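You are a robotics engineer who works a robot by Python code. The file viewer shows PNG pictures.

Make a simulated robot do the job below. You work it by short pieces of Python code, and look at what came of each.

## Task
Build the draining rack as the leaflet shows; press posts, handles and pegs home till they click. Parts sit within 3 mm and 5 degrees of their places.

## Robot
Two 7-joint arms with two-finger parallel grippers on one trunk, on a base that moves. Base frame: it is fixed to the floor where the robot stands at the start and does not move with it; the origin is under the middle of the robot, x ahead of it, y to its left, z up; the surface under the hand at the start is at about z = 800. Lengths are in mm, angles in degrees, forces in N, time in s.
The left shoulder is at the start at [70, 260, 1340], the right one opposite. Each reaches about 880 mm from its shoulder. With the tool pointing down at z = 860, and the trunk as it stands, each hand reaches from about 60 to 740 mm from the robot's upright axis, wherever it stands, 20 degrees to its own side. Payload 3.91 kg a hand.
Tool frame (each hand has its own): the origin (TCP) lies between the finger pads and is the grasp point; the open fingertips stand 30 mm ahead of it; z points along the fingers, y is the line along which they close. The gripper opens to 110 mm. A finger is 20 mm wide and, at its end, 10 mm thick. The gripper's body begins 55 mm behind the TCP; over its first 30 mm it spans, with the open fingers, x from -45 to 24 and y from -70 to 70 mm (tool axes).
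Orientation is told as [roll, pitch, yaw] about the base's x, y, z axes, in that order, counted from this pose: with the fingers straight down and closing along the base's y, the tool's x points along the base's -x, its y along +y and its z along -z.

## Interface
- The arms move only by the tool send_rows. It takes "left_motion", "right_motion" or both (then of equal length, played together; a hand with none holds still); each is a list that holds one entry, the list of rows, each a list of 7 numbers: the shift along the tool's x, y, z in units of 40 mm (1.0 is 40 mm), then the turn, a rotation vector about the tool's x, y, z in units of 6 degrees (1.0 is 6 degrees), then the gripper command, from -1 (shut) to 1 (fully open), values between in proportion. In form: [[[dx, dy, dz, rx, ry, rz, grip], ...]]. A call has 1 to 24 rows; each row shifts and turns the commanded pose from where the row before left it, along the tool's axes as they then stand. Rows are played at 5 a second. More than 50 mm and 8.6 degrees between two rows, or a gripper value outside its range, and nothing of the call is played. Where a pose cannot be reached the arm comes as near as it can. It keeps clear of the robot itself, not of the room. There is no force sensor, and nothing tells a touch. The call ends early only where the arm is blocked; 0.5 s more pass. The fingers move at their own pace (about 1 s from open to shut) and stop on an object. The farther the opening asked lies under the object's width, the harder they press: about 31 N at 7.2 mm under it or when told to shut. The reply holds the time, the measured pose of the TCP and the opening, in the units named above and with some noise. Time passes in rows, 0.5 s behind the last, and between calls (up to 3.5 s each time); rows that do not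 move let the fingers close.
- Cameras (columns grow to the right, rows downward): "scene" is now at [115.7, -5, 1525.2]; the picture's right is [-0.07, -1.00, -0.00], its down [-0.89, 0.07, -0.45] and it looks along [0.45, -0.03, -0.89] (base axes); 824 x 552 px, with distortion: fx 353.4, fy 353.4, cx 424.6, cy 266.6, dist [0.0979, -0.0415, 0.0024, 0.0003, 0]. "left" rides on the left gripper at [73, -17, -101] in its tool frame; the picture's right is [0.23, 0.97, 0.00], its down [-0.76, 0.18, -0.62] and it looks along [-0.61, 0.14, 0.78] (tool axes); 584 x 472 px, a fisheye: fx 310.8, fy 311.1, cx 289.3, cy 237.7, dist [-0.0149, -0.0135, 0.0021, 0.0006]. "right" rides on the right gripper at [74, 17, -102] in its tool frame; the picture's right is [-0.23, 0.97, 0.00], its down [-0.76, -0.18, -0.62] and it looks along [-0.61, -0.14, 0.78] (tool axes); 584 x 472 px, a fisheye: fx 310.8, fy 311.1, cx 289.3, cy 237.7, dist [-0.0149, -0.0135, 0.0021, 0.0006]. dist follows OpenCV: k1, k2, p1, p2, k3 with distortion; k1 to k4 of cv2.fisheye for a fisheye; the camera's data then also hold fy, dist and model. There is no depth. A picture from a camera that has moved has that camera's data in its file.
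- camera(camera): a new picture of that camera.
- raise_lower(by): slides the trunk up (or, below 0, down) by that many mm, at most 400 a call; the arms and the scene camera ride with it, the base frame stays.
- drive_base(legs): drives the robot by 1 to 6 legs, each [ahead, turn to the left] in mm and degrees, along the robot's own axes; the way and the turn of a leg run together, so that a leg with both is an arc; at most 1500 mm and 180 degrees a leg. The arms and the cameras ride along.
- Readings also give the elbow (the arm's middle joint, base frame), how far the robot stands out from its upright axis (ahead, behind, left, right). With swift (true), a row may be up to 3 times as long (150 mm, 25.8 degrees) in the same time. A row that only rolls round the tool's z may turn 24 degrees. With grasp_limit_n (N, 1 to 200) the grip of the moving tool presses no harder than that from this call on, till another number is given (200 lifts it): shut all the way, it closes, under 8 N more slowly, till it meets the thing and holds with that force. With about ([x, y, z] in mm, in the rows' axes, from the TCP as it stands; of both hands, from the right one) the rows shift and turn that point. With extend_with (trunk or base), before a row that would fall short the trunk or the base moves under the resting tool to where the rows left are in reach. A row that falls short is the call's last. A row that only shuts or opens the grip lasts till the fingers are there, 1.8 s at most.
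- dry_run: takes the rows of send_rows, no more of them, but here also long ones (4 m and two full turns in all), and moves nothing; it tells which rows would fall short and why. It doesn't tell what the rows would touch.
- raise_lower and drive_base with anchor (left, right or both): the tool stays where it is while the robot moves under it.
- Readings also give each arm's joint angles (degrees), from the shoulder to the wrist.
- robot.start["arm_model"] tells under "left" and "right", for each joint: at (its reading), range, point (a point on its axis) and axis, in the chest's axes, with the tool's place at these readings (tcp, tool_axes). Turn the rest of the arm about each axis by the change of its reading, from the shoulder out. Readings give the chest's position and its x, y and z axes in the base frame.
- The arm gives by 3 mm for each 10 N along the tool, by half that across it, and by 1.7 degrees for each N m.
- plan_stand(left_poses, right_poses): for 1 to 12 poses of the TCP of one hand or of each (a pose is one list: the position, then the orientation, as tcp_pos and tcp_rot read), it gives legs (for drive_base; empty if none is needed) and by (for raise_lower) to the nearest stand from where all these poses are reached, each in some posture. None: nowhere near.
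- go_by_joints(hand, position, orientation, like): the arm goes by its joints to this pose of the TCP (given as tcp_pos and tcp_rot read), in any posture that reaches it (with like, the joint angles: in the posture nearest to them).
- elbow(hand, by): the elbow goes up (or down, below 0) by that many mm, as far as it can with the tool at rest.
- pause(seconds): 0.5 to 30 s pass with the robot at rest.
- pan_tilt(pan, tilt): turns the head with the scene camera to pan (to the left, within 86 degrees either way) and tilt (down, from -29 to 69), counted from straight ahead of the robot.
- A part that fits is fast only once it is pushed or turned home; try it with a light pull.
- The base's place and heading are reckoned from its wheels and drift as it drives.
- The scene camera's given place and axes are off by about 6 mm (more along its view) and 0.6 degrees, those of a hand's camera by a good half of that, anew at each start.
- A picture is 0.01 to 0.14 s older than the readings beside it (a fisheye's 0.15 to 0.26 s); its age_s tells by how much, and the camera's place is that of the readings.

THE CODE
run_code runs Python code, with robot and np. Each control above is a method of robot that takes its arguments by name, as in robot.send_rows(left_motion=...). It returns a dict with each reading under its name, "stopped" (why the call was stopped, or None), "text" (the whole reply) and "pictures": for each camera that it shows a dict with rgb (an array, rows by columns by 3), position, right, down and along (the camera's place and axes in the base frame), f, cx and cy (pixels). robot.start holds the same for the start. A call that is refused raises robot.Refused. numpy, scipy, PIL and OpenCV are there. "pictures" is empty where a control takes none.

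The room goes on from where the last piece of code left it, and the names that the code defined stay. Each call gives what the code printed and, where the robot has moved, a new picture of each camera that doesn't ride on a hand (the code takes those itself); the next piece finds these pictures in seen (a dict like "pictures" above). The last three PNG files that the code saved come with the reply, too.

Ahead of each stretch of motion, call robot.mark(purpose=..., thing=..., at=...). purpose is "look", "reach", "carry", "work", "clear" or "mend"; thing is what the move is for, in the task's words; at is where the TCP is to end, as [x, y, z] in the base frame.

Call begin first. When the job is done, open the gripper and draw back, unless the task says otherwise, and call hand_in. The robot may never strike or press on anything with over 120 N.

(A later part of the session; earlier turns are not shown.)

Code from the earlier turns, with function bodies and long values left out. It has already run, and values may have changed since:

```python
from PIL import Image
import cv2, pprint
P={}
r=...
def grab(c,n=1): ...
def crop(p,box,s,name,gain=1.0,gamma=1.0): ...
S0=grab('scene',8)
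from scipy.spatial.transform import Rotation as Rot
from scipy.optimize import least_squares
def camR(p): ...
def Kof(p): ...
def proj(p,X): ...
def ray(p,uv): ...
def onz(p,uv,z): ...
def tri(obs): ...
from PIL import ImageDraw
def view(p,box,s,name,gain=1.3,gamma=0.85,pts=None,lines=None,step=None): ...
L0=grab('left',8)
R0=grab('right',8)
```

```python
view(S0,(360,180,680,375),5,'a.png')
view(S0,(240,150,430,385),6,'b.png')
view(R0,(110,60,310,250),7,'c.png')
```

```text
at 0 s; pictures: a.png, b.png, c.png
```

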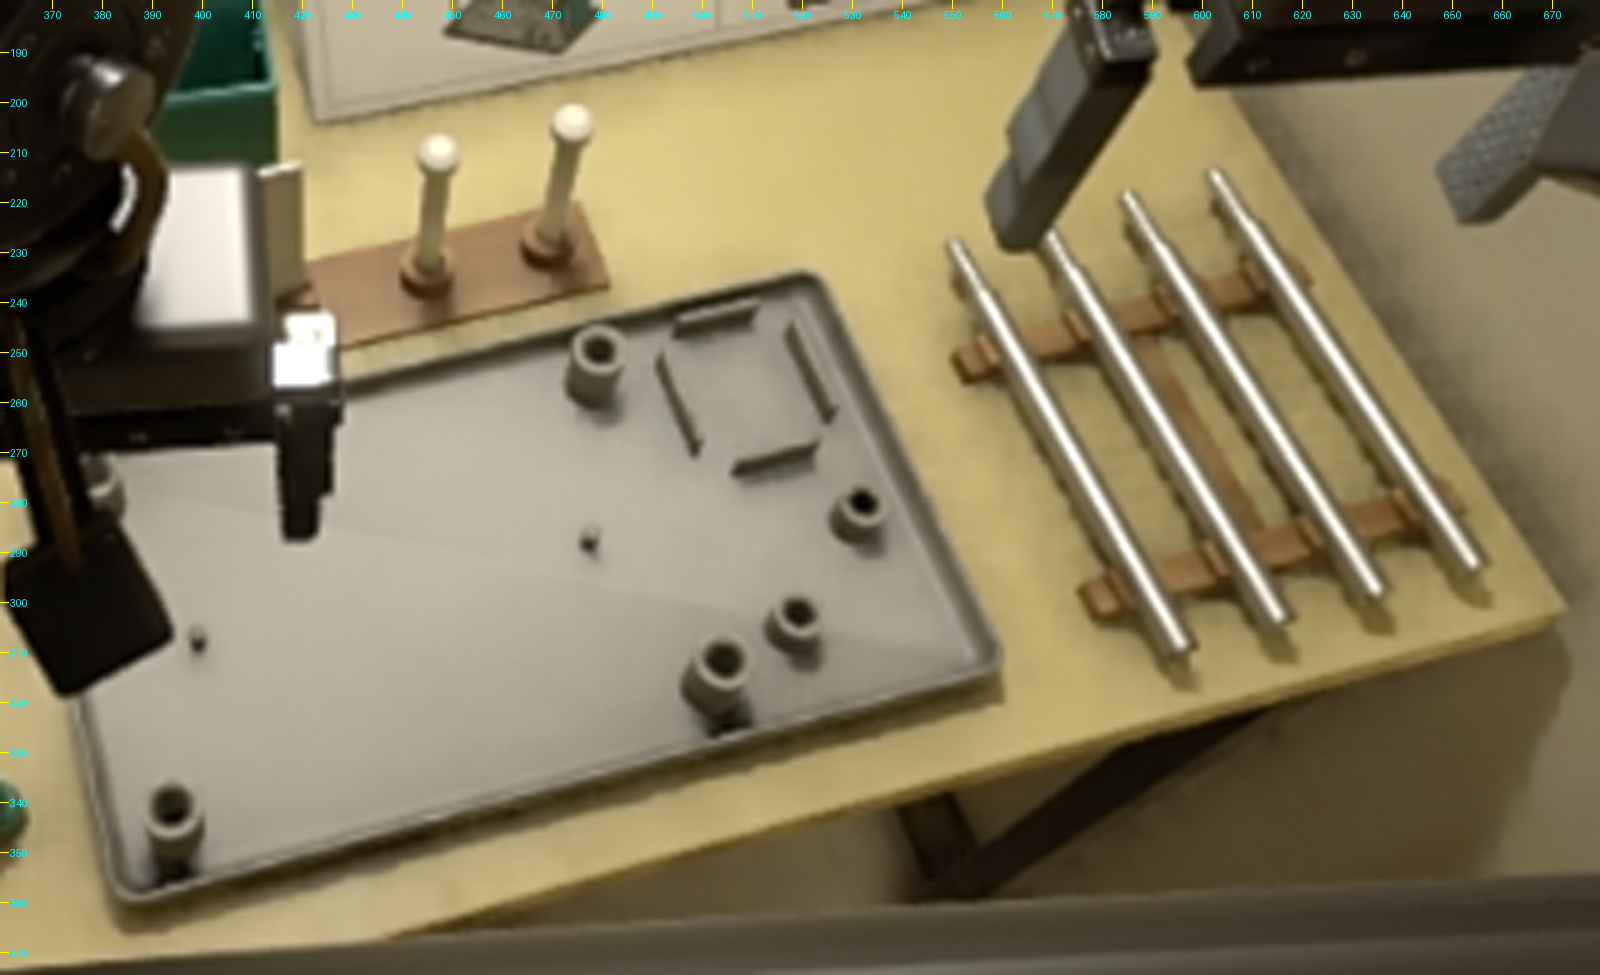

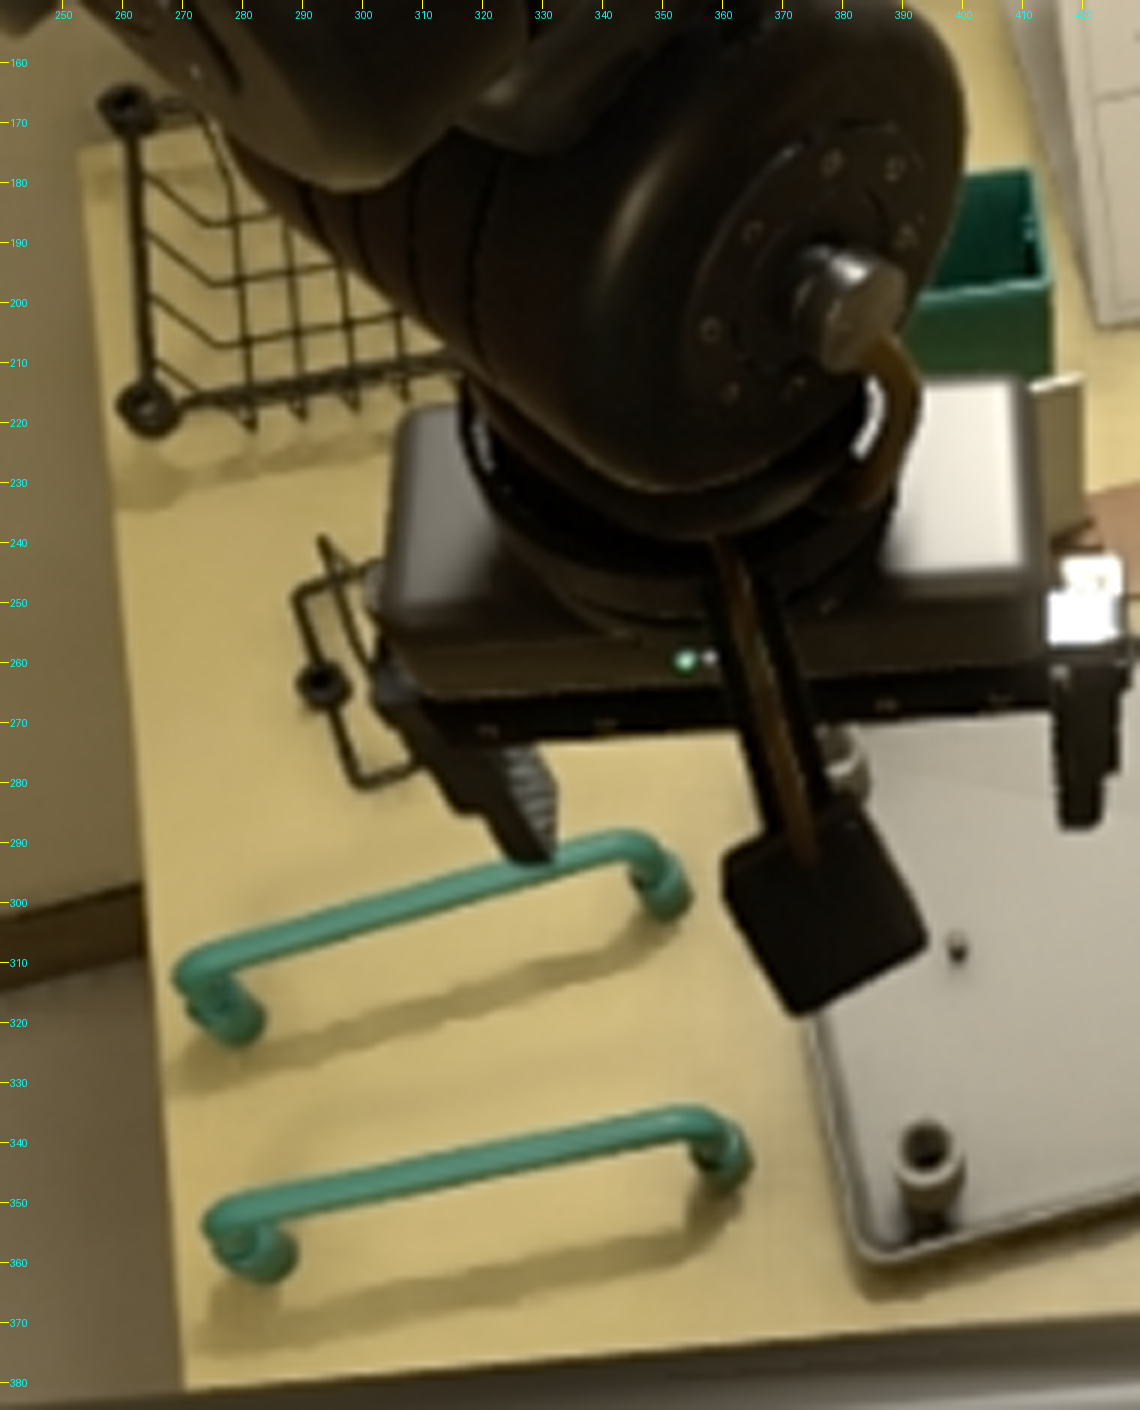

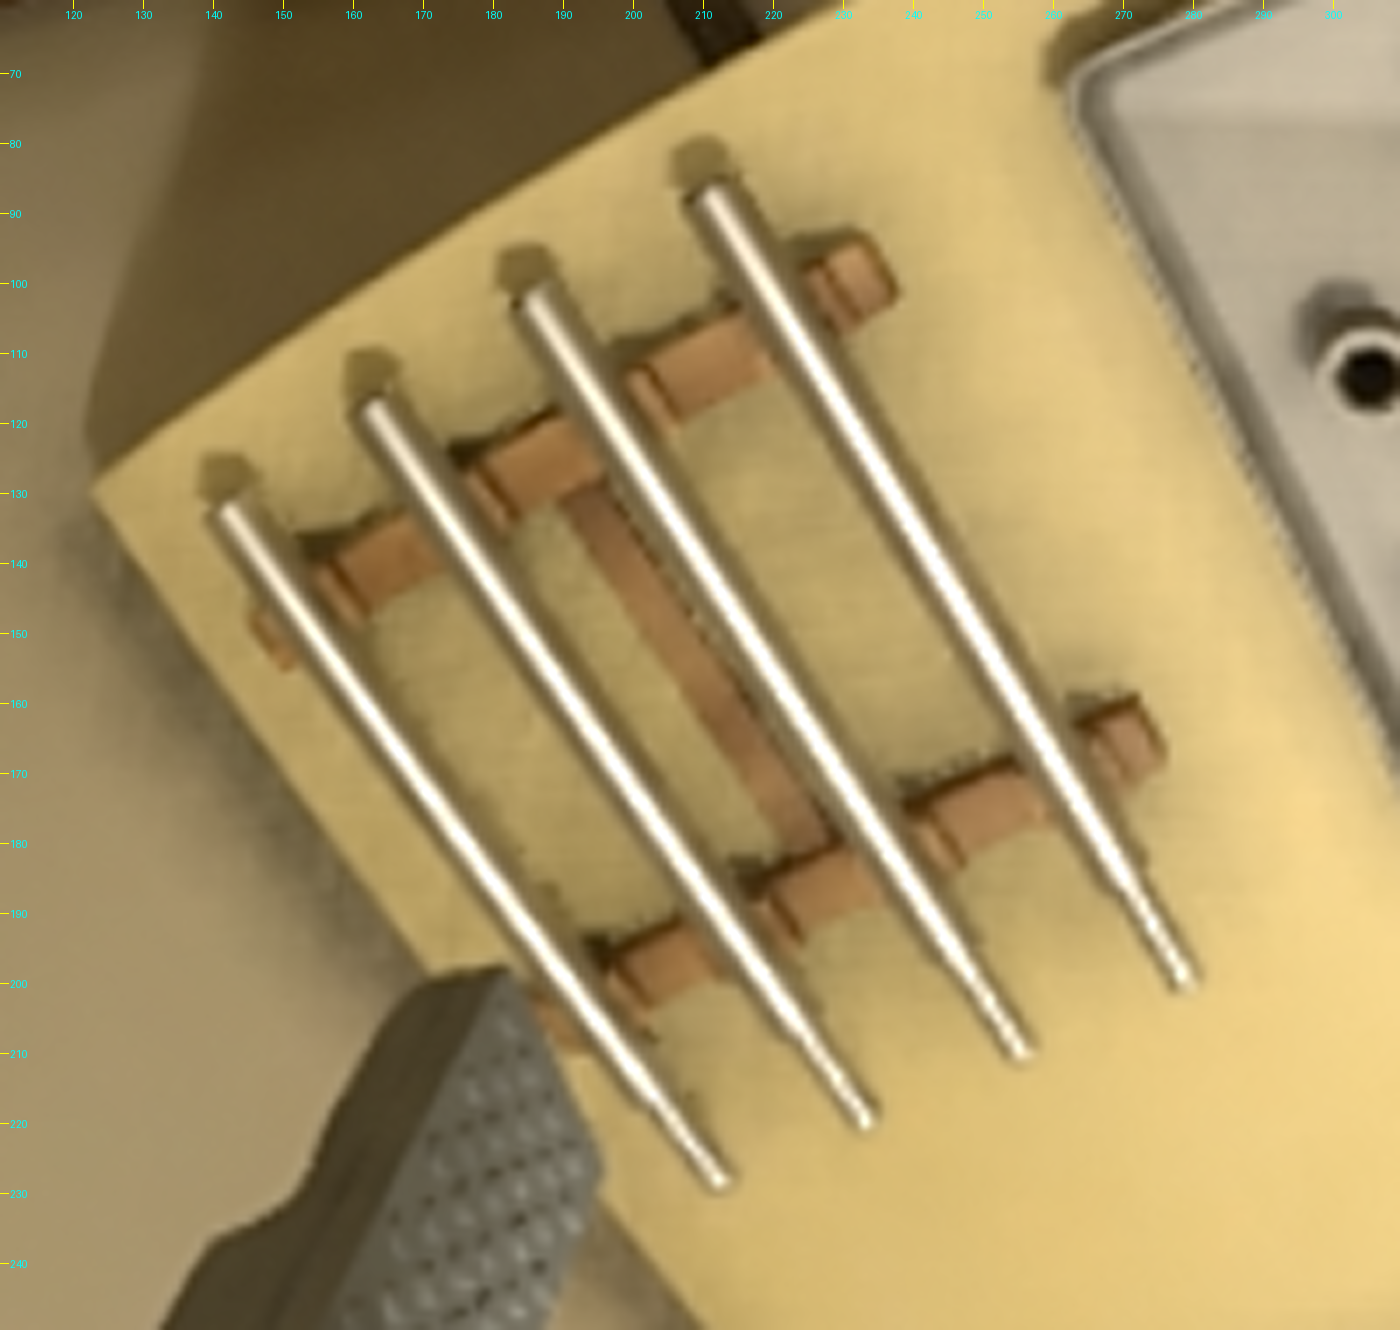

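```python
O={
'A':[(S0,(394.1,340.7)),(L0,(284.1,85.6)),(R0,(494.0,20.2))],
'B':[(S0,(504.3,311.3)),(L0,(114.2,97.3)),(R0,(350.5,55.0))],
'C':[(S0,(479.4,249.3)),(L0,(131.8,191.3)),(R0,(386.5,152.5))],
'D':[(L0,(281.2,191.8)),(R0,(511.8,111.8))],
'E':[(S0,(519.2,301.9)),(L0,(96.8,108.8)),(R0,(325.1,75.6))],
'F':[(S0,(531.8,279.6)),(L0,(79.0,136.5)),(R0,(305.3,113.1))],
's1':[(S0,(399,305.7)),(L0,(263.1,137)),(R0,(485,67.5))],
's2':[(S0,(478,285.5)),(L0,(144,140)),(R0,(385.5,96.8))],
'p1thin':[(S0,(550.0,227.5)),(L0,(59.5,200)),(R0,(279.3,200.5))],
'p1thick':[(S0,(596.5,309.5)),(L0,(29.5,93.5)),(R0,(211,86.5))],
'p2thick':[(S0,(615.8,303.8)),(L0,(15,99)),(R0,(185.3,101))],
'p3thick':[(S0,(635.3,298.5)),(R0,(162.5,116.5))],
'p4thick':[(S0,(654.8,293.3)),(R0,(141.7,131.5))],
'p3thin':[(S0,(584.8,218)),(L0,(32,202)),(R0,(233.8,220.5))],
'p4thin':[(S0,(602.3,213.5)),(L0,(20,203)),(R0,(213,229.3))],
'peg1':[(S0,(447.3,210)),(L0,(160.5,259.5))],
'peg2':[(S0,(474,204)),(R0,(409.3,219))],
'tabcorR':[(S0,(673,301)),(R0,(122.5,130))],
'rk1':[(L0,(282,243)),(R0,(508.7,164.8))],
'rk2':[(S0,(293.4,263.5)),(R0,(567.5,132))],
'bkNR':[(L0,(271.5,290.3)),(R0,(514,212.5))],
'bkNL':[(S0,(264.2,217.3)),(L0,(393.2,293))],
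'bkFL':[(S0,(260.5,166.8)),(R0,(576,233))],
'divR':[(S0,(420,212.3)),(L0,(197.5,267.3)),(R0,(484.5,198))],
'divL':[(L0,(240,268.7)),(R0,(516,186))],
'cupNR':[(S0,(414.5,196.5)),(L0,(204.5,285))],
'cupNL':[(L0,(245,289.8)),(R0,(509,211.3))],
'h1R':[(S0,(360.5,343)),(L0,(333,99.5)),(R0,(514,28))],
'h2R':[(S0,(350.5,299)),(L0,(328.5,166)),(R0,(526,83))],
'h2L':[(S0,(279.3,319.5)),(L0,(421.5,170)),(R0,(575,71))],
'h1L':[(S0,(284.3,358.5)),(L0,(431,119.5))],
'leafBL':[(S0,(423,204)),(L0,(203,262))],
'leafBR':[(L0,(41,248.5)),(R0,(244,276))],
}
X0={}
for k,o in O.items():
    X,e=tri(o); X0[k]=X; print(k,X,e)
```

```text
A [303.74  43.08 843.87] [array([-1.2,  0. ]), array([-1.8, -3.4]), array([0.9, 2.3])]
B [ 349.68 -181.06  836.36] [array([-1.9,  0.5]), array([-2.1, -2.6]), array([0.3, 3.1])]
C [ 495.38 -151.14  840.41] [array([-1.6,  0.4]), array([-1.6, -1.4]), array([-0.2,  1.7])]
D [449.39  73.92 842.92] [array([-0.1, -2. ]), array([0.7, 1.6])]
E [ 373.11 -218.71  823.6 ] [array([-2.1,  0.2]), array([-1.8, -2. ]), array([-0.4,  2.3])]
F [ 421.46 -256.09  822.87] [array([-1.9,  0.6]), array([-1.6, -1.5]), array([-0.3,  2.4])]
s1 [381.94  31.92 824.18] [array([-1.1,  0.3]), array([-1.8, -2.9]), array([0.9, 2.4])]
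s2 [ 417.28 -138.82  820.19] [array([-2. ,  0.4]), array([-2.2, -1.7]), array([-0.2,  1.9])]
p1thin [ 556.48 -328.33  815.92] [array([-2.1,  0. ]), array([-1.1, -1.4]), array([-0.8,  1.5])]
p1thick [ 350.66 -376.09  813.2 ] [array([-2.7, -0.1]), array([-1.2, -2.1]), array([-1. ,  2.5])]
p2thick [ 359.94 -419.89  812.1 ] [array([-2.3,  0.4]), array([-1.1, -1.8]), array([-0.5,  2.8])]
p3thick [ 361.99 -450.85  836.12] [array([-1. , -0.4]), array([-1.1, -0.3])]
p4thick [ 373.35 -497.33  828.8 ] [array([-1.3, -0.3]), array([-1.4, -0.1])]
p3thin [ 579.12 -417.06  811.57] [array([-2.1,  0.1]), array([-0.8, -0.9]), array([-1.2,  1.1])]
p4thin [ 589.49 -461.77  810.15] [array([-2.1,  0.1]), array([-0.6, -0.9]), array([-1.2,  1.1])]
peg1 [570.9  -85.59 894.36] [array([-1. , -0.7]), array([-1.1, -1.3])]
peg2 [ 562.23 -141.99  916.54] [array([-0. ,  0.7]), array([0.1, 1. ])]
tabcorR [ 363.42 -546.51  801.87] [array([-1.3, -0.1]), array([-1.2,  0.1])]
rk1 [561.87  99.17 815.02] [array([-0.1, -1.1]), array([0.4, 0.9])]
rk2 [501.85 260.05 816.18] [array([0.1, 0.7]), array([0.2, 0.8])]
bkNR [637.79  97.89 857.  ] [array([-0., -0.]), array([0., 0.])]
bkNL [612.26 324.99 845.36] [array([ 0., -0.]), array([ 0., -0.])]
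bkFL [748.03 345.25 855.84] [array([0.1, 1.7]), array([0.1, 1.7])]
divR [547.38 -23.44 919.82] [array([-1.6,  0.7]), array([-2.1, -0.6]), array([-0.1,  1.2])]
divL [536.46  37.55 917.74] [array([-0. , -0.7]), array([0.3, 0.6])]
cupNR [616.46 -16.32 888.31] [array([-1.1, -0.4]), array([-1.4, -0.9])]
cupNL [599.53  50.56 897.56] [array([-0.1, -0.9]), array([0.4, 0.8])]
h1R [313.54 111.86 808.15] [array([-0.2,  0.3]), array([-0.6, -2.6]), array([1. , 2.3])]
h2R [409.72 133.62 810.51] [array([0. , 0.5]), array([-0.2, -2.1]), array([1. , 2.2])]
h2L [375.91 276.15 812.31] [array([0.7, 0. ]), array([ 1.1, -1.6]), array([0.4, 1.6])]
h1L [301.42 266.9  791.07] [array([-0.3, -0.5]), array([-0.2, -0.8])]
leafBL [681.4  -39.71 772.74] [array([-0.9, -0.4]), array([-1. , -0.8])]
leafBR [ 723.75 -445.53  800.16] [array([-0. , -0.3]), array([0.1, 0.3])]
at 0 s; pictures: none, as the robot has not moved
```

```python
for i in range(4):
    r=robot.pause(seconds=0.5)
    print(r['left_tcp_pos'],r['left_tcp_rot'],r['right_tcp_pos'],r['right_tcp_rot'],r['left_finger_gap'],r['chest position'],r['robot x, y, heading'],r['left_joint angles'])
    for c in ['left','right']:
        p=robot.camera(camera=c)['pictures'][c]; print('   ',p['position'],np.round(p['along']*1000,1),np.round(p['right']*1000,1))
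print(r['text'])
view(L0,(50,140,500,400),3,'a.png',gain=2,gamma=0.55)
view(R0,(60,130,560,400),3,'b.png',gain=2,gamma=0.55)
view(S0,(530,100,760,250),6,'c.png',gain=2,gamma=0.6)
```

```text
[312.4, 50.2, 1114.2] [0.0, 0.0, 0.0] [370.6, -267.3, 1146.3] [0.0, -0.1, 0.0] 110.1 [0.6, 0.4, 1338.8] [1.5, -0.7, 0.2] [106.5, 2.0, -97.5, 136.6, -73.4, 6.3, -135.5]
    [ 239.5   36.2 1215.7] [ 607.1  142.4 -781.8] [-227.2  973.9    0.9]
    [ 298.1 -249.1 1247.5] [ 606.9 -143.1 -781.8] [228.1 973.6  -1.2]
[312.3, 50.2, 1114.2] [0.0, 0.0, 0.0] [370.6, -267.3, 1146.3] [0.0, -0.1, 0.0] 110.1 [0.6, 0.4, 1338.8] [1.5, -0.7, 0.2] [106.5, 2.0, -97.5, 136.6, -73.3, 6.3, -135.5]
    [ 239.5   36.2 1215.7] [ 607.   142.4 -781.8] [-227.3  973.8    0.9]
    [ 298.1 -249.1 1247.5] [ 607.  -143.1 -781.8] [228.  973.6  -1.2]
[312.3, 50.2, 1114.1] [0.0, 0.0, 0.0] [370.6, -267.4, 1146.3] [0.0, -0.1, 0.0] 110.1 [0.6, 0.4, 1338.8] [1.5, -0.7, 0.2] [106.4, 2.0, -97.5, 136.6, -73.3, 6.3, -135.5]
    [ 239.5   36.2 1215.6] [ 607.   142.3 -781.9] [-227.2  973.9    0.9]
    [ 298.1 -249.1 1247.5] [ 606.9 -143.1 -781.8] [228.1 973.6  -1.2]
[312.3, 50.2, 1114.1] [0.0, 0.0, 0.0] [370.6, -267.4, 1146.3] [0.0, -0.1, 0.0] 110.1 [0.6, 0.4, 1338.8] [1.5, -0.7, 0.2] [106.4, 2.0, -97.5, 136.6, -73.3, 6.3, -135.5]
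    [ 239.5   36.2 1215.6] [ 607.   142.4 -781.9] [-227.2  973.9    0.9]
    [ 298.1 -249.1 1247.5] [ 606.9 -143.1 -781.8] [228.1 973.6  -1.2]
time_s: 2.0
left_tcp_pos: [312.3, 50.2, 1114.1]
left_tcp_rot: [0.0, 0.0, 0.0]
left_finger_gap: 110.1
left_joint angles: [106.4, 2.0, -97.5, 136.6, -73.3, 6.3, -135.5]
left_elbow: [437.6, 244.5, 1444.7]
right_tcp_pos: [370.6, -267.4, 1146.3]
right_tcp_rot: [0.0, -0.1, 0.0]
right_finger_gap: 110.0
right_joint angles: [108.4, 44.4, -96.4, 142.1, -83.6, 13.2, -172.3]
right_elbow: [348.1, -503.7, 1430.6]
trunk travel left (down, up): [-850.0, 90.0]
robot x, y, heading: [1.5, -0.7, 0.2]
stands out: [515.0, 284.0, 323.0, 572.0]
chest position: [0.6, 0.4, 1338.8]
chest axes: [[1.0, 0.0, -0.0002], [0.0, 1.0, 0.0001], [0.0002, -0.0001, 1.0]]
head pan, tilt: [-4.2, 63.1]
at 2 s; pictures: scene, a.png, b.png, c.png
```

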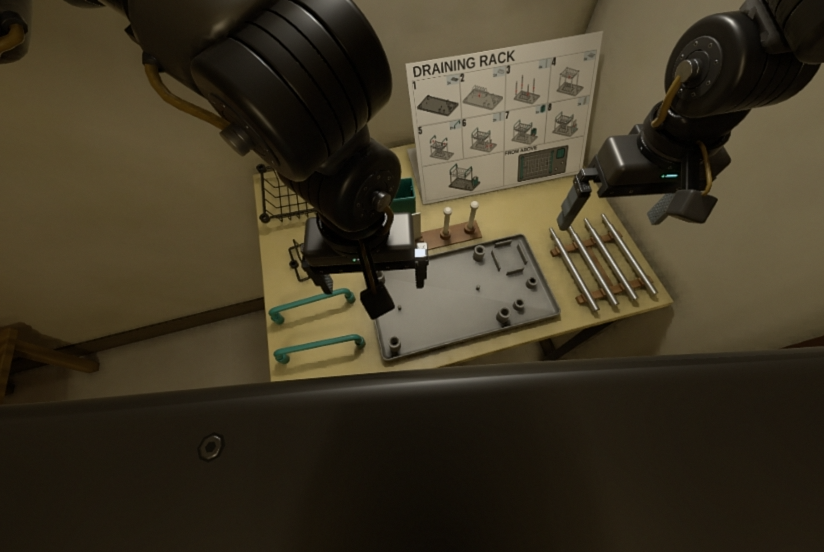

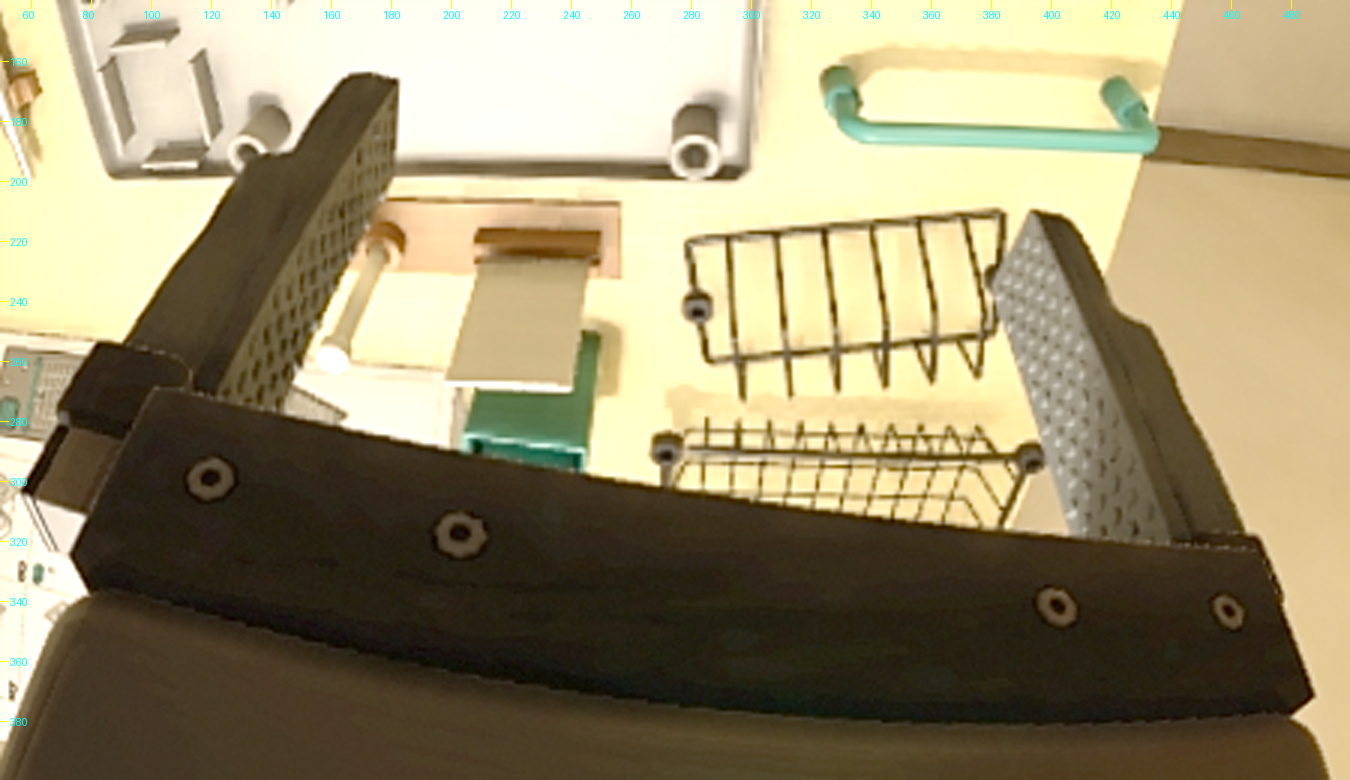

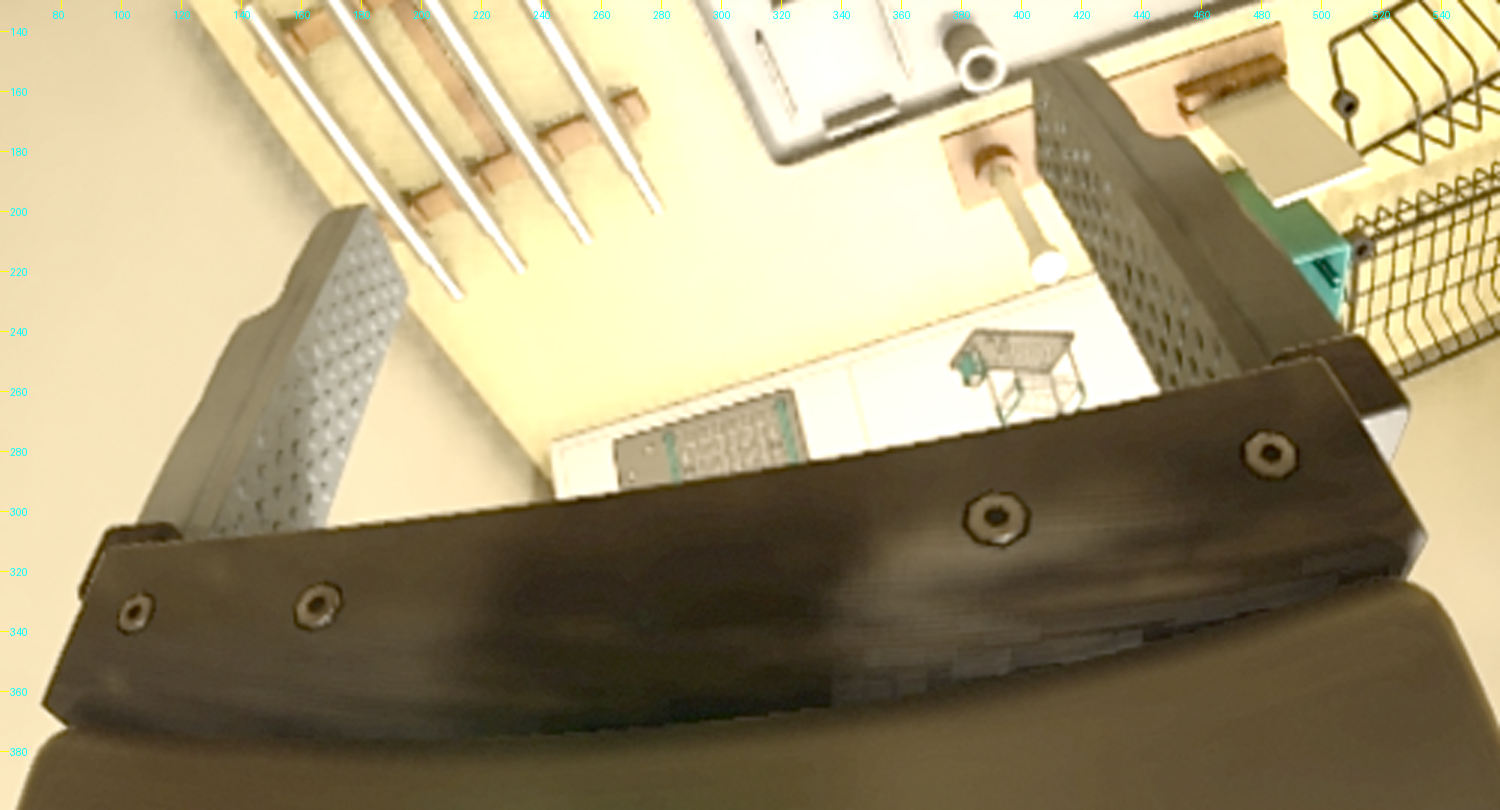

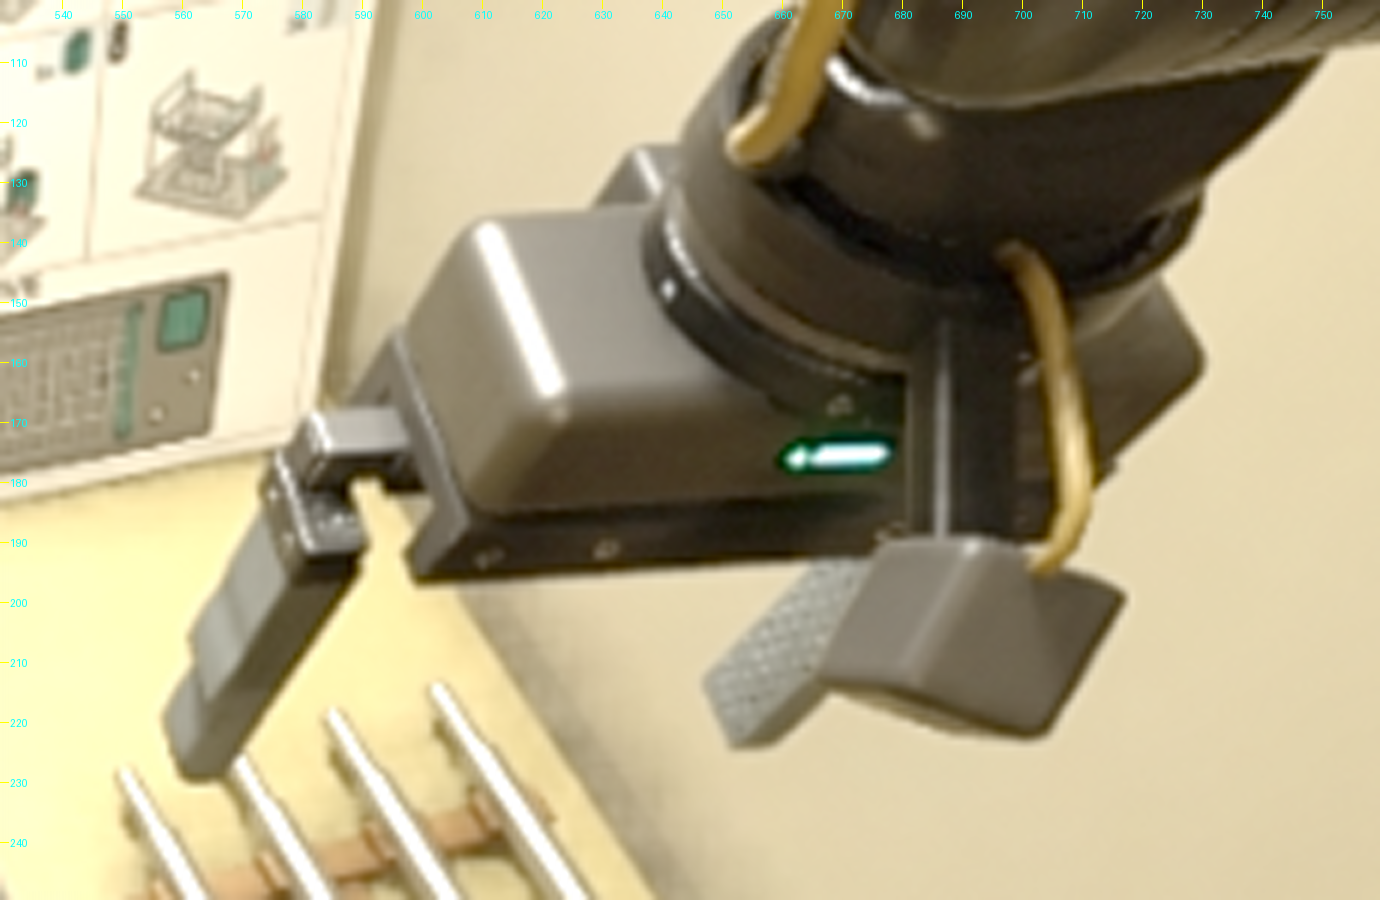

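```python
def mosaic(items,name,cols=3):
    w=max(i.width for i in items);h=max(i.height for i in items);rows=(len(items)+cols-1)//cols
    M=Image.new('RGB',(w*cols+4*(cols-1),h*rows+4*(rows-1)),(255,255,255))
    for k,i in enumerate(items): M.paste(i,((k%cols)*(w+4),(k//cols)*(h+4)))
    M.save(name)
def patch(p,uv,r=20,s=10,**k):
    u,v=int(round(uv[0])),int(round(uv[1])); k.setdefault('step',5)
    return view(p,(u-r,v-r,u+r,v+r),s,None,**k)
mosaic([patch(L0,(178,182),25,12,gain=1.3,gamma=.55),patch(L0,(392,225),25,12,gain=1.3,gamma=.55),patch(R0,(186,212),25,12,gain=1.3,gamma=.55),patch(R0,(410,168),25,12,gain=1.3,gamma=.55)],'a.png',2)
sc=[(L0,(119.5,299)),(L0,(203,317.5)),(L0,(402,341.5)),(L0,(459,343)),(R0,(104.3,333.5)),(R0,(165.3,331.5)),(R0,(391.5,302)),(R0,(483,280.5))]
mosaic([patch(p,uv,14,13,gain=3,gamma=.55,pts=[uv]) for p,uv in sc],'b.png',4)
```

```text
at 2 s; pictures: a.png, b.png
```

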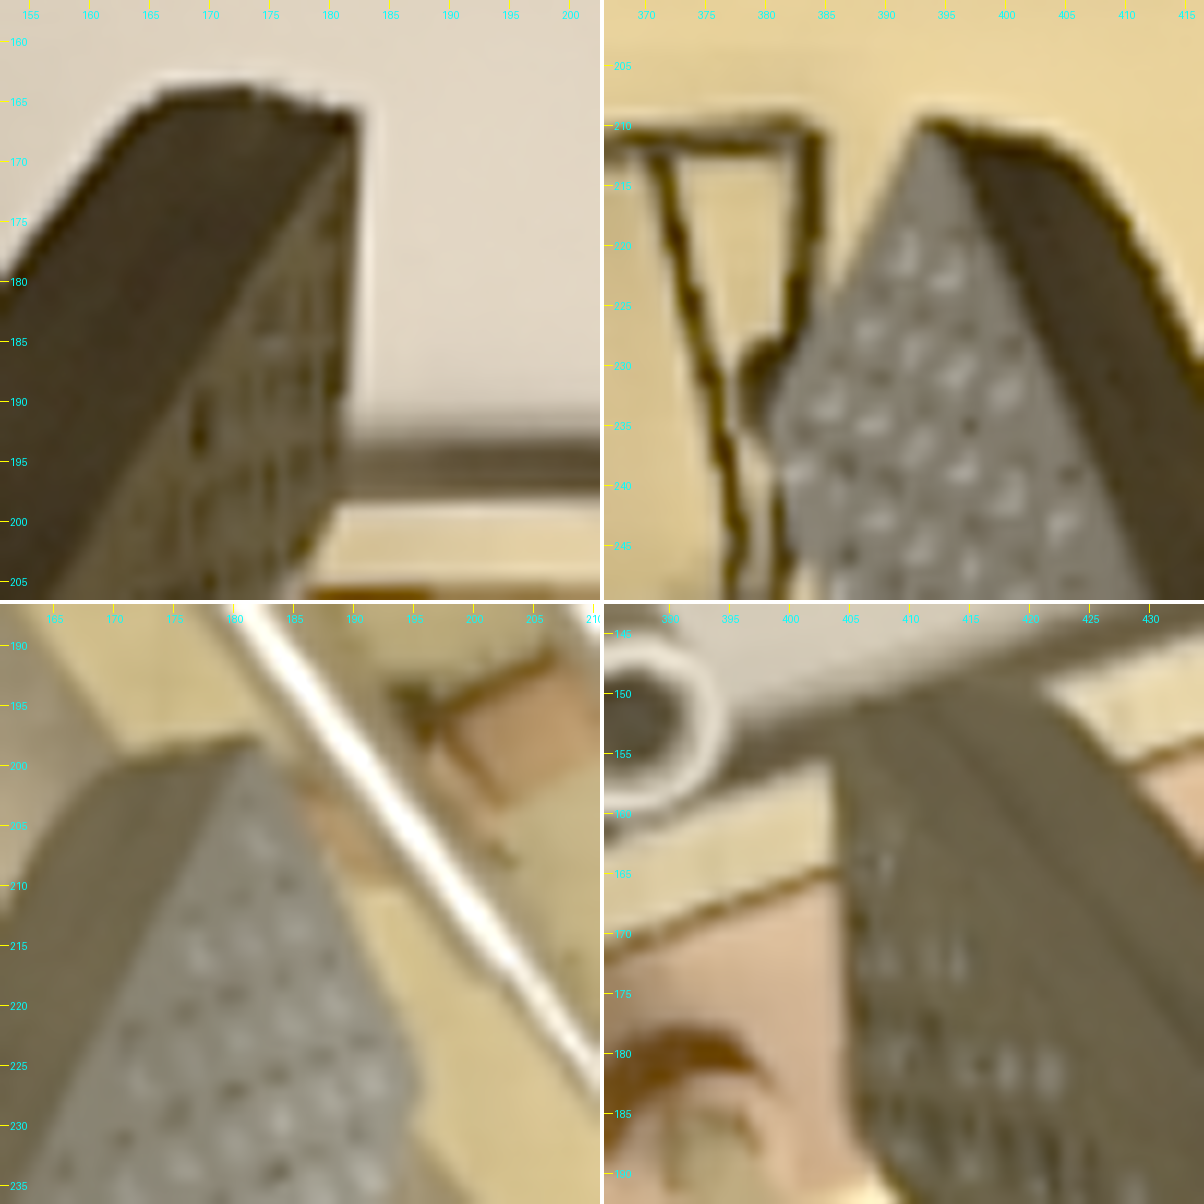

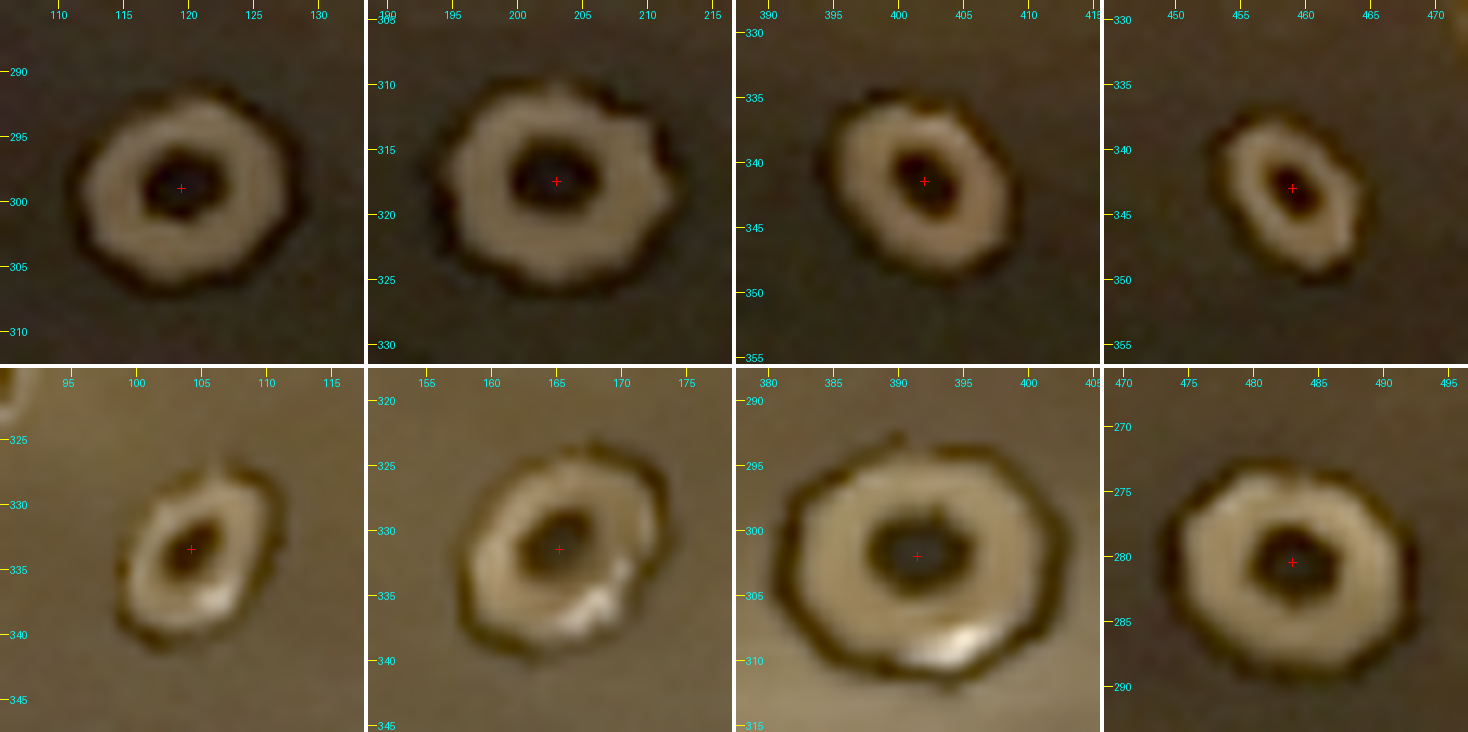

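```python
R0m=np.diag([-1.,1,-1])
def rpy2R(rpy): return Rot.from_euler('xyz',rpy,degrees=True).as_matrix()@R0m
def R2rpy(R): return Rot.from_matrix(R@R0m).as_euler('xyz',degrees=True)
rd=r
def tag(p,c,rd):
    p['cam']=c
    if c!='scene':
        p['tp']=np.array(rd[c+'_tcp_pos'],float); p['tR']=rpy2R(rd[c+'_tcp_rot']); p['gap']=rd[c+'_finger_gap']
    p['gpos']=p['position'].copy(); p['gR']=camR(p)
    return p
for p,c in [(S0,'scene'),(L0,'left'),(R0,'right')]: tag(p,c,rd)
NOM={c:(p['tR'].T@(p['gpos']-p['tp']),p['tR'].T@p['gR']) for c,p in [('left',L0),('right',R0)]}
print(NOM)
CAL={c:np.zeros(6) for c in ['scene','left','right']}   # mount corrections
BIAS={c:np.zeros(3) for c in ['left','right']}
def mount(c,cal=None):
    k=(cal or CAL)[c]; return NOM[c][0]+k[:3], NOM[c][1]@Rot.from_rotvec(np.radians(k[3:])).as_matrix()
def setpose(p,cal=None,bias=None):
    c=p['cam']; k=(cal or CAL)[c]
    if c=='scene':
        pos=p['gpos']+p['gR']@k[:3]; R=p['gR']@Rot.from_rotvec(np.radians(k[3:])).as_matrix()
    else:
        t,M=mount(c,cal); pos=p['tp']+(bias or BIAS)[c]+p['tR']@t; R=p['tR']@M
    p['position']=pos; p['right'],p['down'],p['along']=R.T
    return p
def toolcam(c,cal=None):
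    p=dict(L0 if c=='left' else R0); t,M=mount(c,cal); p['position']=t; p['right'],p['down'],p['along']=M.T; return p
FING={'left':[((10,55,30),(393.2,209.3)),((-10,55,30),(380.0,236.5)),((10,-55,30),(182.6,165.6)),((-10,-55,30),(181.2,197.3))],
      'right':[((10,-55,30),(182.2,197.5)),((-10,-55,30),(196,226.5)),((10,55,30),(403.4,151)),((-10,55,30),(405,185.5))]}
SCR={'left':[(119.7,298.8),(202.9,317.2),(402,341.6),(459.1,343.2)],'right':[(104.2,333.4),(165.1,331.2),(391.7,301.6),(483.2,280.5)]}
for c in FING:
    for X,uv in FING[c]: print(c,X,proj(toolcam(c),X)[0],uv)
OB={k:v for k,v in O.items() if k not in('leafBL','leafBR','h1L','h1R','h2L','h2R','cupNR','cupNL','peg1','peg2')}
GROUPS=[['A','B','C','D'],['E','F'],['s1','s2'],['p1thin','p1thick','p2thick','p3thick','p4thick','p3thin','p4thin'],['rk1','rk2'],['bkNR','bkNL','bkFL'],['divR','divL']]
def BA(OB,groups,verbose=True,extra=None,wt={}):
    keys=list(OB); Xi=np.array([tri(OB[k])[0] for k in keys])
    pics={id(p):p for k in keys for p,_ in OB[k]}
    x0=np.r_[CAL['scene'],CAL['left'],CAL['right'],BIAS['left'],BIAS['right'],[20,-60,28,52,10,30],Xi.ravel()]
    def un(x):
        cal={'scene':x[:6],'left':x[6:12],'right':x[12:18]}; b={'left':x[18:21],'right':x[21:24]}
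        return cal,b,x[24:30],dict(zip(keys,x[30:].reshape(-1,3)))
    def f(x):
        cal,b,g,X=un(x); res=[]
        for p in pics.values():
            setpose(p,cal,b); ks=[(k,uv) for k in keys for q,uv in OB[k] if q is p]
            e=proj(p,[X[k] for k,_ in ks])-np.array([uv for _,uv in ks])
            res+=list((e/0.4*np.array([wt.get(k,1) for k,_ in ks])[:,None]).ravel())
        for c in FING:
            tc=toolcam(c,cal)
            PP=np.array([(np.sign(a[0])*g[4],a[1],g[5]) for a,_ in FING[c]])
            res+=list(((proj(tc,PP)-np.array([uv for _,uv in FING[c]]))/0.6).ravel())
            res+=list(((proj(tc,[(g[0],y,g[1]) for y in(-g[3],-g[2],g[2],g[3])])-np.array(SCR[c]))/0.4).ravel())
            res+=list(cal[c][:3]/3)+list(cal[c][3:]/0.35)+list(b[c]/0.7)
        res+=[(g[4]-10)/0.5,(g[5]-30)/0.5]
        res+=list(cal['scene'][:3]/5)+list(cal['scene'][3:]/0.5)
        for G in groups:
            z=np.array([X[k][2] for k in G if k in X]); res+=list((z-z.mean())/0.3)
        if extra: res+=list(extra(X))
        return np.array(res)
    s=least_squares(f,x0,loss='soft_l1',f_scale=2)
    cal,b,g,X=un(s.x); f(s.x)
    for c in CAL: CAL[c]=cal[c].copy()
    for c in BIAS: BIAS[c]=b[c].copy()
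    if verbose:
        print('cost',s.cost,CAL,BIAS,g)
        for k in keys: print(k,X[k],' '.join(str((proj(p,X[k])[0]-uv).round(1)) for p,uv in OB[k]))
    return X
X1=BA(OB,GROUPS)
d=lambda a,b:np.linalg.norm(X1[a]-X1[b])
print(d('A','B'),d('D','C'),d('A','D'),d('B','C'),d('s1','s2'),d('rk1','rk2'),d('p1thin','p1thick'),d('bkNR','bkNL'),d('bkNL','bkFL'))
for k in O:
    if k not in OB: print(k,*tri(O[k]))
```

```text
{'left': (array([  72.8,  -14. , -101.5]), array([[ 0.23, -0.76, -0.61],
       [ 0.97,  0.18,  0.14],
       [-0.  , -0.62,  0.78]])), 'right': (array([  72.32,   18.3 , -101.33]), array([[-0.23, -0.76, -0.61],
       [ 0.97, -0.18, -0.14],
       [ 0.  , -0.62,  0.78]]))}
left (10, 55, 30) [393.13 194.54] (393.2, 209.3)
left (-10, 55, 30) [378.65 225.29] (380.0, 236.5)
left (10, -55, 30) [174.06 149.74] (182.6, 165.6)
left (-10, -55, 30) [172.52 185.7 ] (181.2, 197.3)
right (10, -55, 30) [178.16 196.32] (182.2, 197.5)
right (-10, -55, 30) [192.93 226.77] (196, 226.5)
right (10, 55, 30) [396.42 150.65] (403.4, 151)
right (-10, 55, 30) [398.52 186.81] (405, 185.5)
cost 26.571552017891793 {'scene': array([-2.34,  4.04,  4.34, -0.03,  0.15, -0.19]), 'left': array([ 7.9 , -4.58, -1.35,  0.04,  0.06, -0.16]), 'right': array([-0.85, -2.33,  1.72,  0.08, -0.24,  0.05])} {'left': array([-0.09,  0.07,  0.58]), 'right': array([ 0.11, -0.12, -0.46])} [ 23.11 -62.58  24.67  44.98   9.39  29.94]
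A [301.32  41.62 836.21] [-0.2  0.4] [-0.1  0.2] [-0.1 -0. ]
B [ 346.2  -183.92  836.1 ] [0.3 0.4] [-0.4 -0.2] [0.6 0.4]
C [ 493.77 -154.65  836.24] [ 0.3 -0. ] [ 0.5 -0. ] [-0.2  0. ]
D [449.08  71.25 836.16] [-0.1  0. ] [ 0.1 -0. ]
E [ 369.8  -221.45  823.15] [0.1 0. ] [0.  0.1] [-0.  -0.1]
F [ 417.61 -258.6   823.15] [0.4 0.5] [0.1 0.1] [0.2 0.1]
s1 [380.67  30.21 816.31] [-0.1  0.1] [-0.2 -0.3] [0.2 0.4]
s2 [ 414.99 -142.06  816.36] [-0.2  0.2] [0.  0.3] [-0.2 -0.1]
p1thin [ 551.47 -329.79  817.72] [ 0.1 -0.3] [ 0.1 -0.4] [0.1 0.1]
p1thick [ 346.42 -375.68  817.71] [-0.4 -0.3] [-0.1 -0.3] [-0.2  0.1]
p2thick [ 355.21 -418.37  817.72] [-0.1  0.3] [-0.2 -0.2] [0.1 0.3]
p3thick [ 364.96 -461.22  817.71] [-0.1 -0. ] [-0.1  0. ]
p4thick [ 374.83 -504.48  817.69] [-0.1 -0.4] [-0.2 -0.2]
p3thin [ 571.16 -415.21  817.69] [ 0.  -0.2] [-0.1  0.1] [ 0.  -0.2]
p4thin [ 580.38 -458.23  817.7 ] [-0.1 -0.1] [-0.1  0. ] [-0.  -0.1]
tabcorR [ 364.56 -554.59  790.26] [-0. -0.] [-0.  0.]
rk1 [564.39  97.6  806.03] [ 0.1 -0.1] [-0.1  0.1]
rk2 [504.01 262.26 806.  ] [ 0.  -0.4] [ 0.1 -0.4]
bkNR [643.39  96.89 846.93] [0.3 0.3] [-0.7 -0.3]
bkNL [603.3  321.36 846.87] [ 0.1 -0.1] [0.1 0. ]
bkFL [751.43 347.35 846.82] [0.2 0.2] [0.6 0.4]
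divR [548.39 -25.79 913.33] [-0.1 -0.4] [ 0.1 -0.1] [-0.2 -0.2]
divL [536.79  33.76 913.21] [-0.1  0.4] [ 0.1 -0.3]
229.9561846658635 230.27433180545708 150.69651081994786 150.44806747263493 175.65089231836066 175.37945383428095 210.1250786528524 228.01704387167788 150.398989093048
peg1 [553.76 -83.86 907.33] [array([-0.1, -0.1]), array([-0.1, -0.1])]
peg2 [ 568.41 -143.12  903.49] [array([ 0. , -0.3]), array([-0. , -0.4])]
cupNR [601.67 -17.04 897.2 ] [array([-0.2, -0.1]), array([-0.2, -0.1])]
cupNL [601.47  47.39 891.73] [array([-0. , -0.3]), array([0.1, 0.3])]
h1R [311.37 111.29 799.47] [array([0.3, 0.6]), array([0.1, 0.7]), array([0.2, 0.2])]
h2R [409.69 134.13 799.65] [array([0.4, 0.3]), array([ 0.4, -0. ]), array([0.1, 0.4])]
h2L [375.28 279.47 800.86] [array([ 0.1, -0. ]), array([0.2, 0.5]), array([-0.2, -0.4])]
h1L [293.6  260.69 797.91] [array([0.2, 0.4]), array([0.1, 0.5])]
leafBL [664.44 -39.93 784.97] [array([-0.2, -0.1]), array([-0.2, -0.1])]
leafBR [ 716.16 -447.58  803.97] [array([-0., -0.]), array([0., 0.])]
at 2 s; pictures: none, as the robot has not moved
```

```python
view(L0,(270,200,400,300),10,'a.png')
view(R0,(490,100,584,200),12,'b.png')
for nm,o in {'farTop1':[(L0,(297.3,272.5)),(R0,(533.5,183.3))],'farTop6':[(L0,(375.5,265.3)),(R0,(578,157))],'farTop3':[(L0,(328.8,269.7)),(R0,(552.5,172.5))],
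 'nearTop6':[(L0,(377.8,247)),(R0,(577,135.5))],'nearTop4':[(L0,(345,249)),(R0,(560.5,148))],
 'nb1':[(L0,(292.5,218.5)),(R0,(513.3,139.3))],'nb6':[(L0,(370.8,211.5)),(R0,(558,115.3))],
 'cNR':[(L0,(278.5,220)),(R0,(503.3,143.5))],'cNL':[(L0,(383.5,210.5)),(R0,(564,111.5)),(S0,(299.5,281))],'cFR':[(L0,(286,260)),(R0,(512,182))],'cFL':[(L0,(380.5,251)),(R0,(568,150.5)),(S0,(288.7,249))]}.items(): print(nm,*tri(o))
```

```text
farTop1 [578.59 127.16 856.73] [array([-0. , -0.1]), array([0.1, 0.1])]
farTop6 [532.53 247.76 859.75] [array([0. , 0.1]), array([-0., -0.])]
farTop3 [560.96 175.78 857.14] [array([0. , 0.1]), array([-0. , -0.1])]
nearTop6 [488.92 231.38 863.  ] [array([-0.2, -2.1]), array([0.8, 1.6])]
nearTop4 [511.06 185.71 858.9 ] [array([-0. , -0.1]), array([0. , 0.1])]
nb1 [512.91 103.58 804.19] [array([0. , 0.5]), array([-0.2, -0.4])]
nb6 [468.34 224.43 804.92] [array([0. , 0.4]), array([-0.2, -0.3])]
cNR [521.52  82.05 801.93] [array([-0., -0.]), array([0., 0.])]
cNL [461.26 246.15 802.42] [array([ 0.3, -0.1]), array([-0.1, -0.3]), array([ 0.1, -0.4])]
cFR [603.67 113.56 804.6 ] [array([0. , 0.3]), array([-0.1, -0.3])]
cFL [547.39 278.81 800.15] [array([0.1, 0.3]), array([-0.3, -1.2]), array([-0. , -0.9])]
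at 2 s; pictures: a.png, b.png
```

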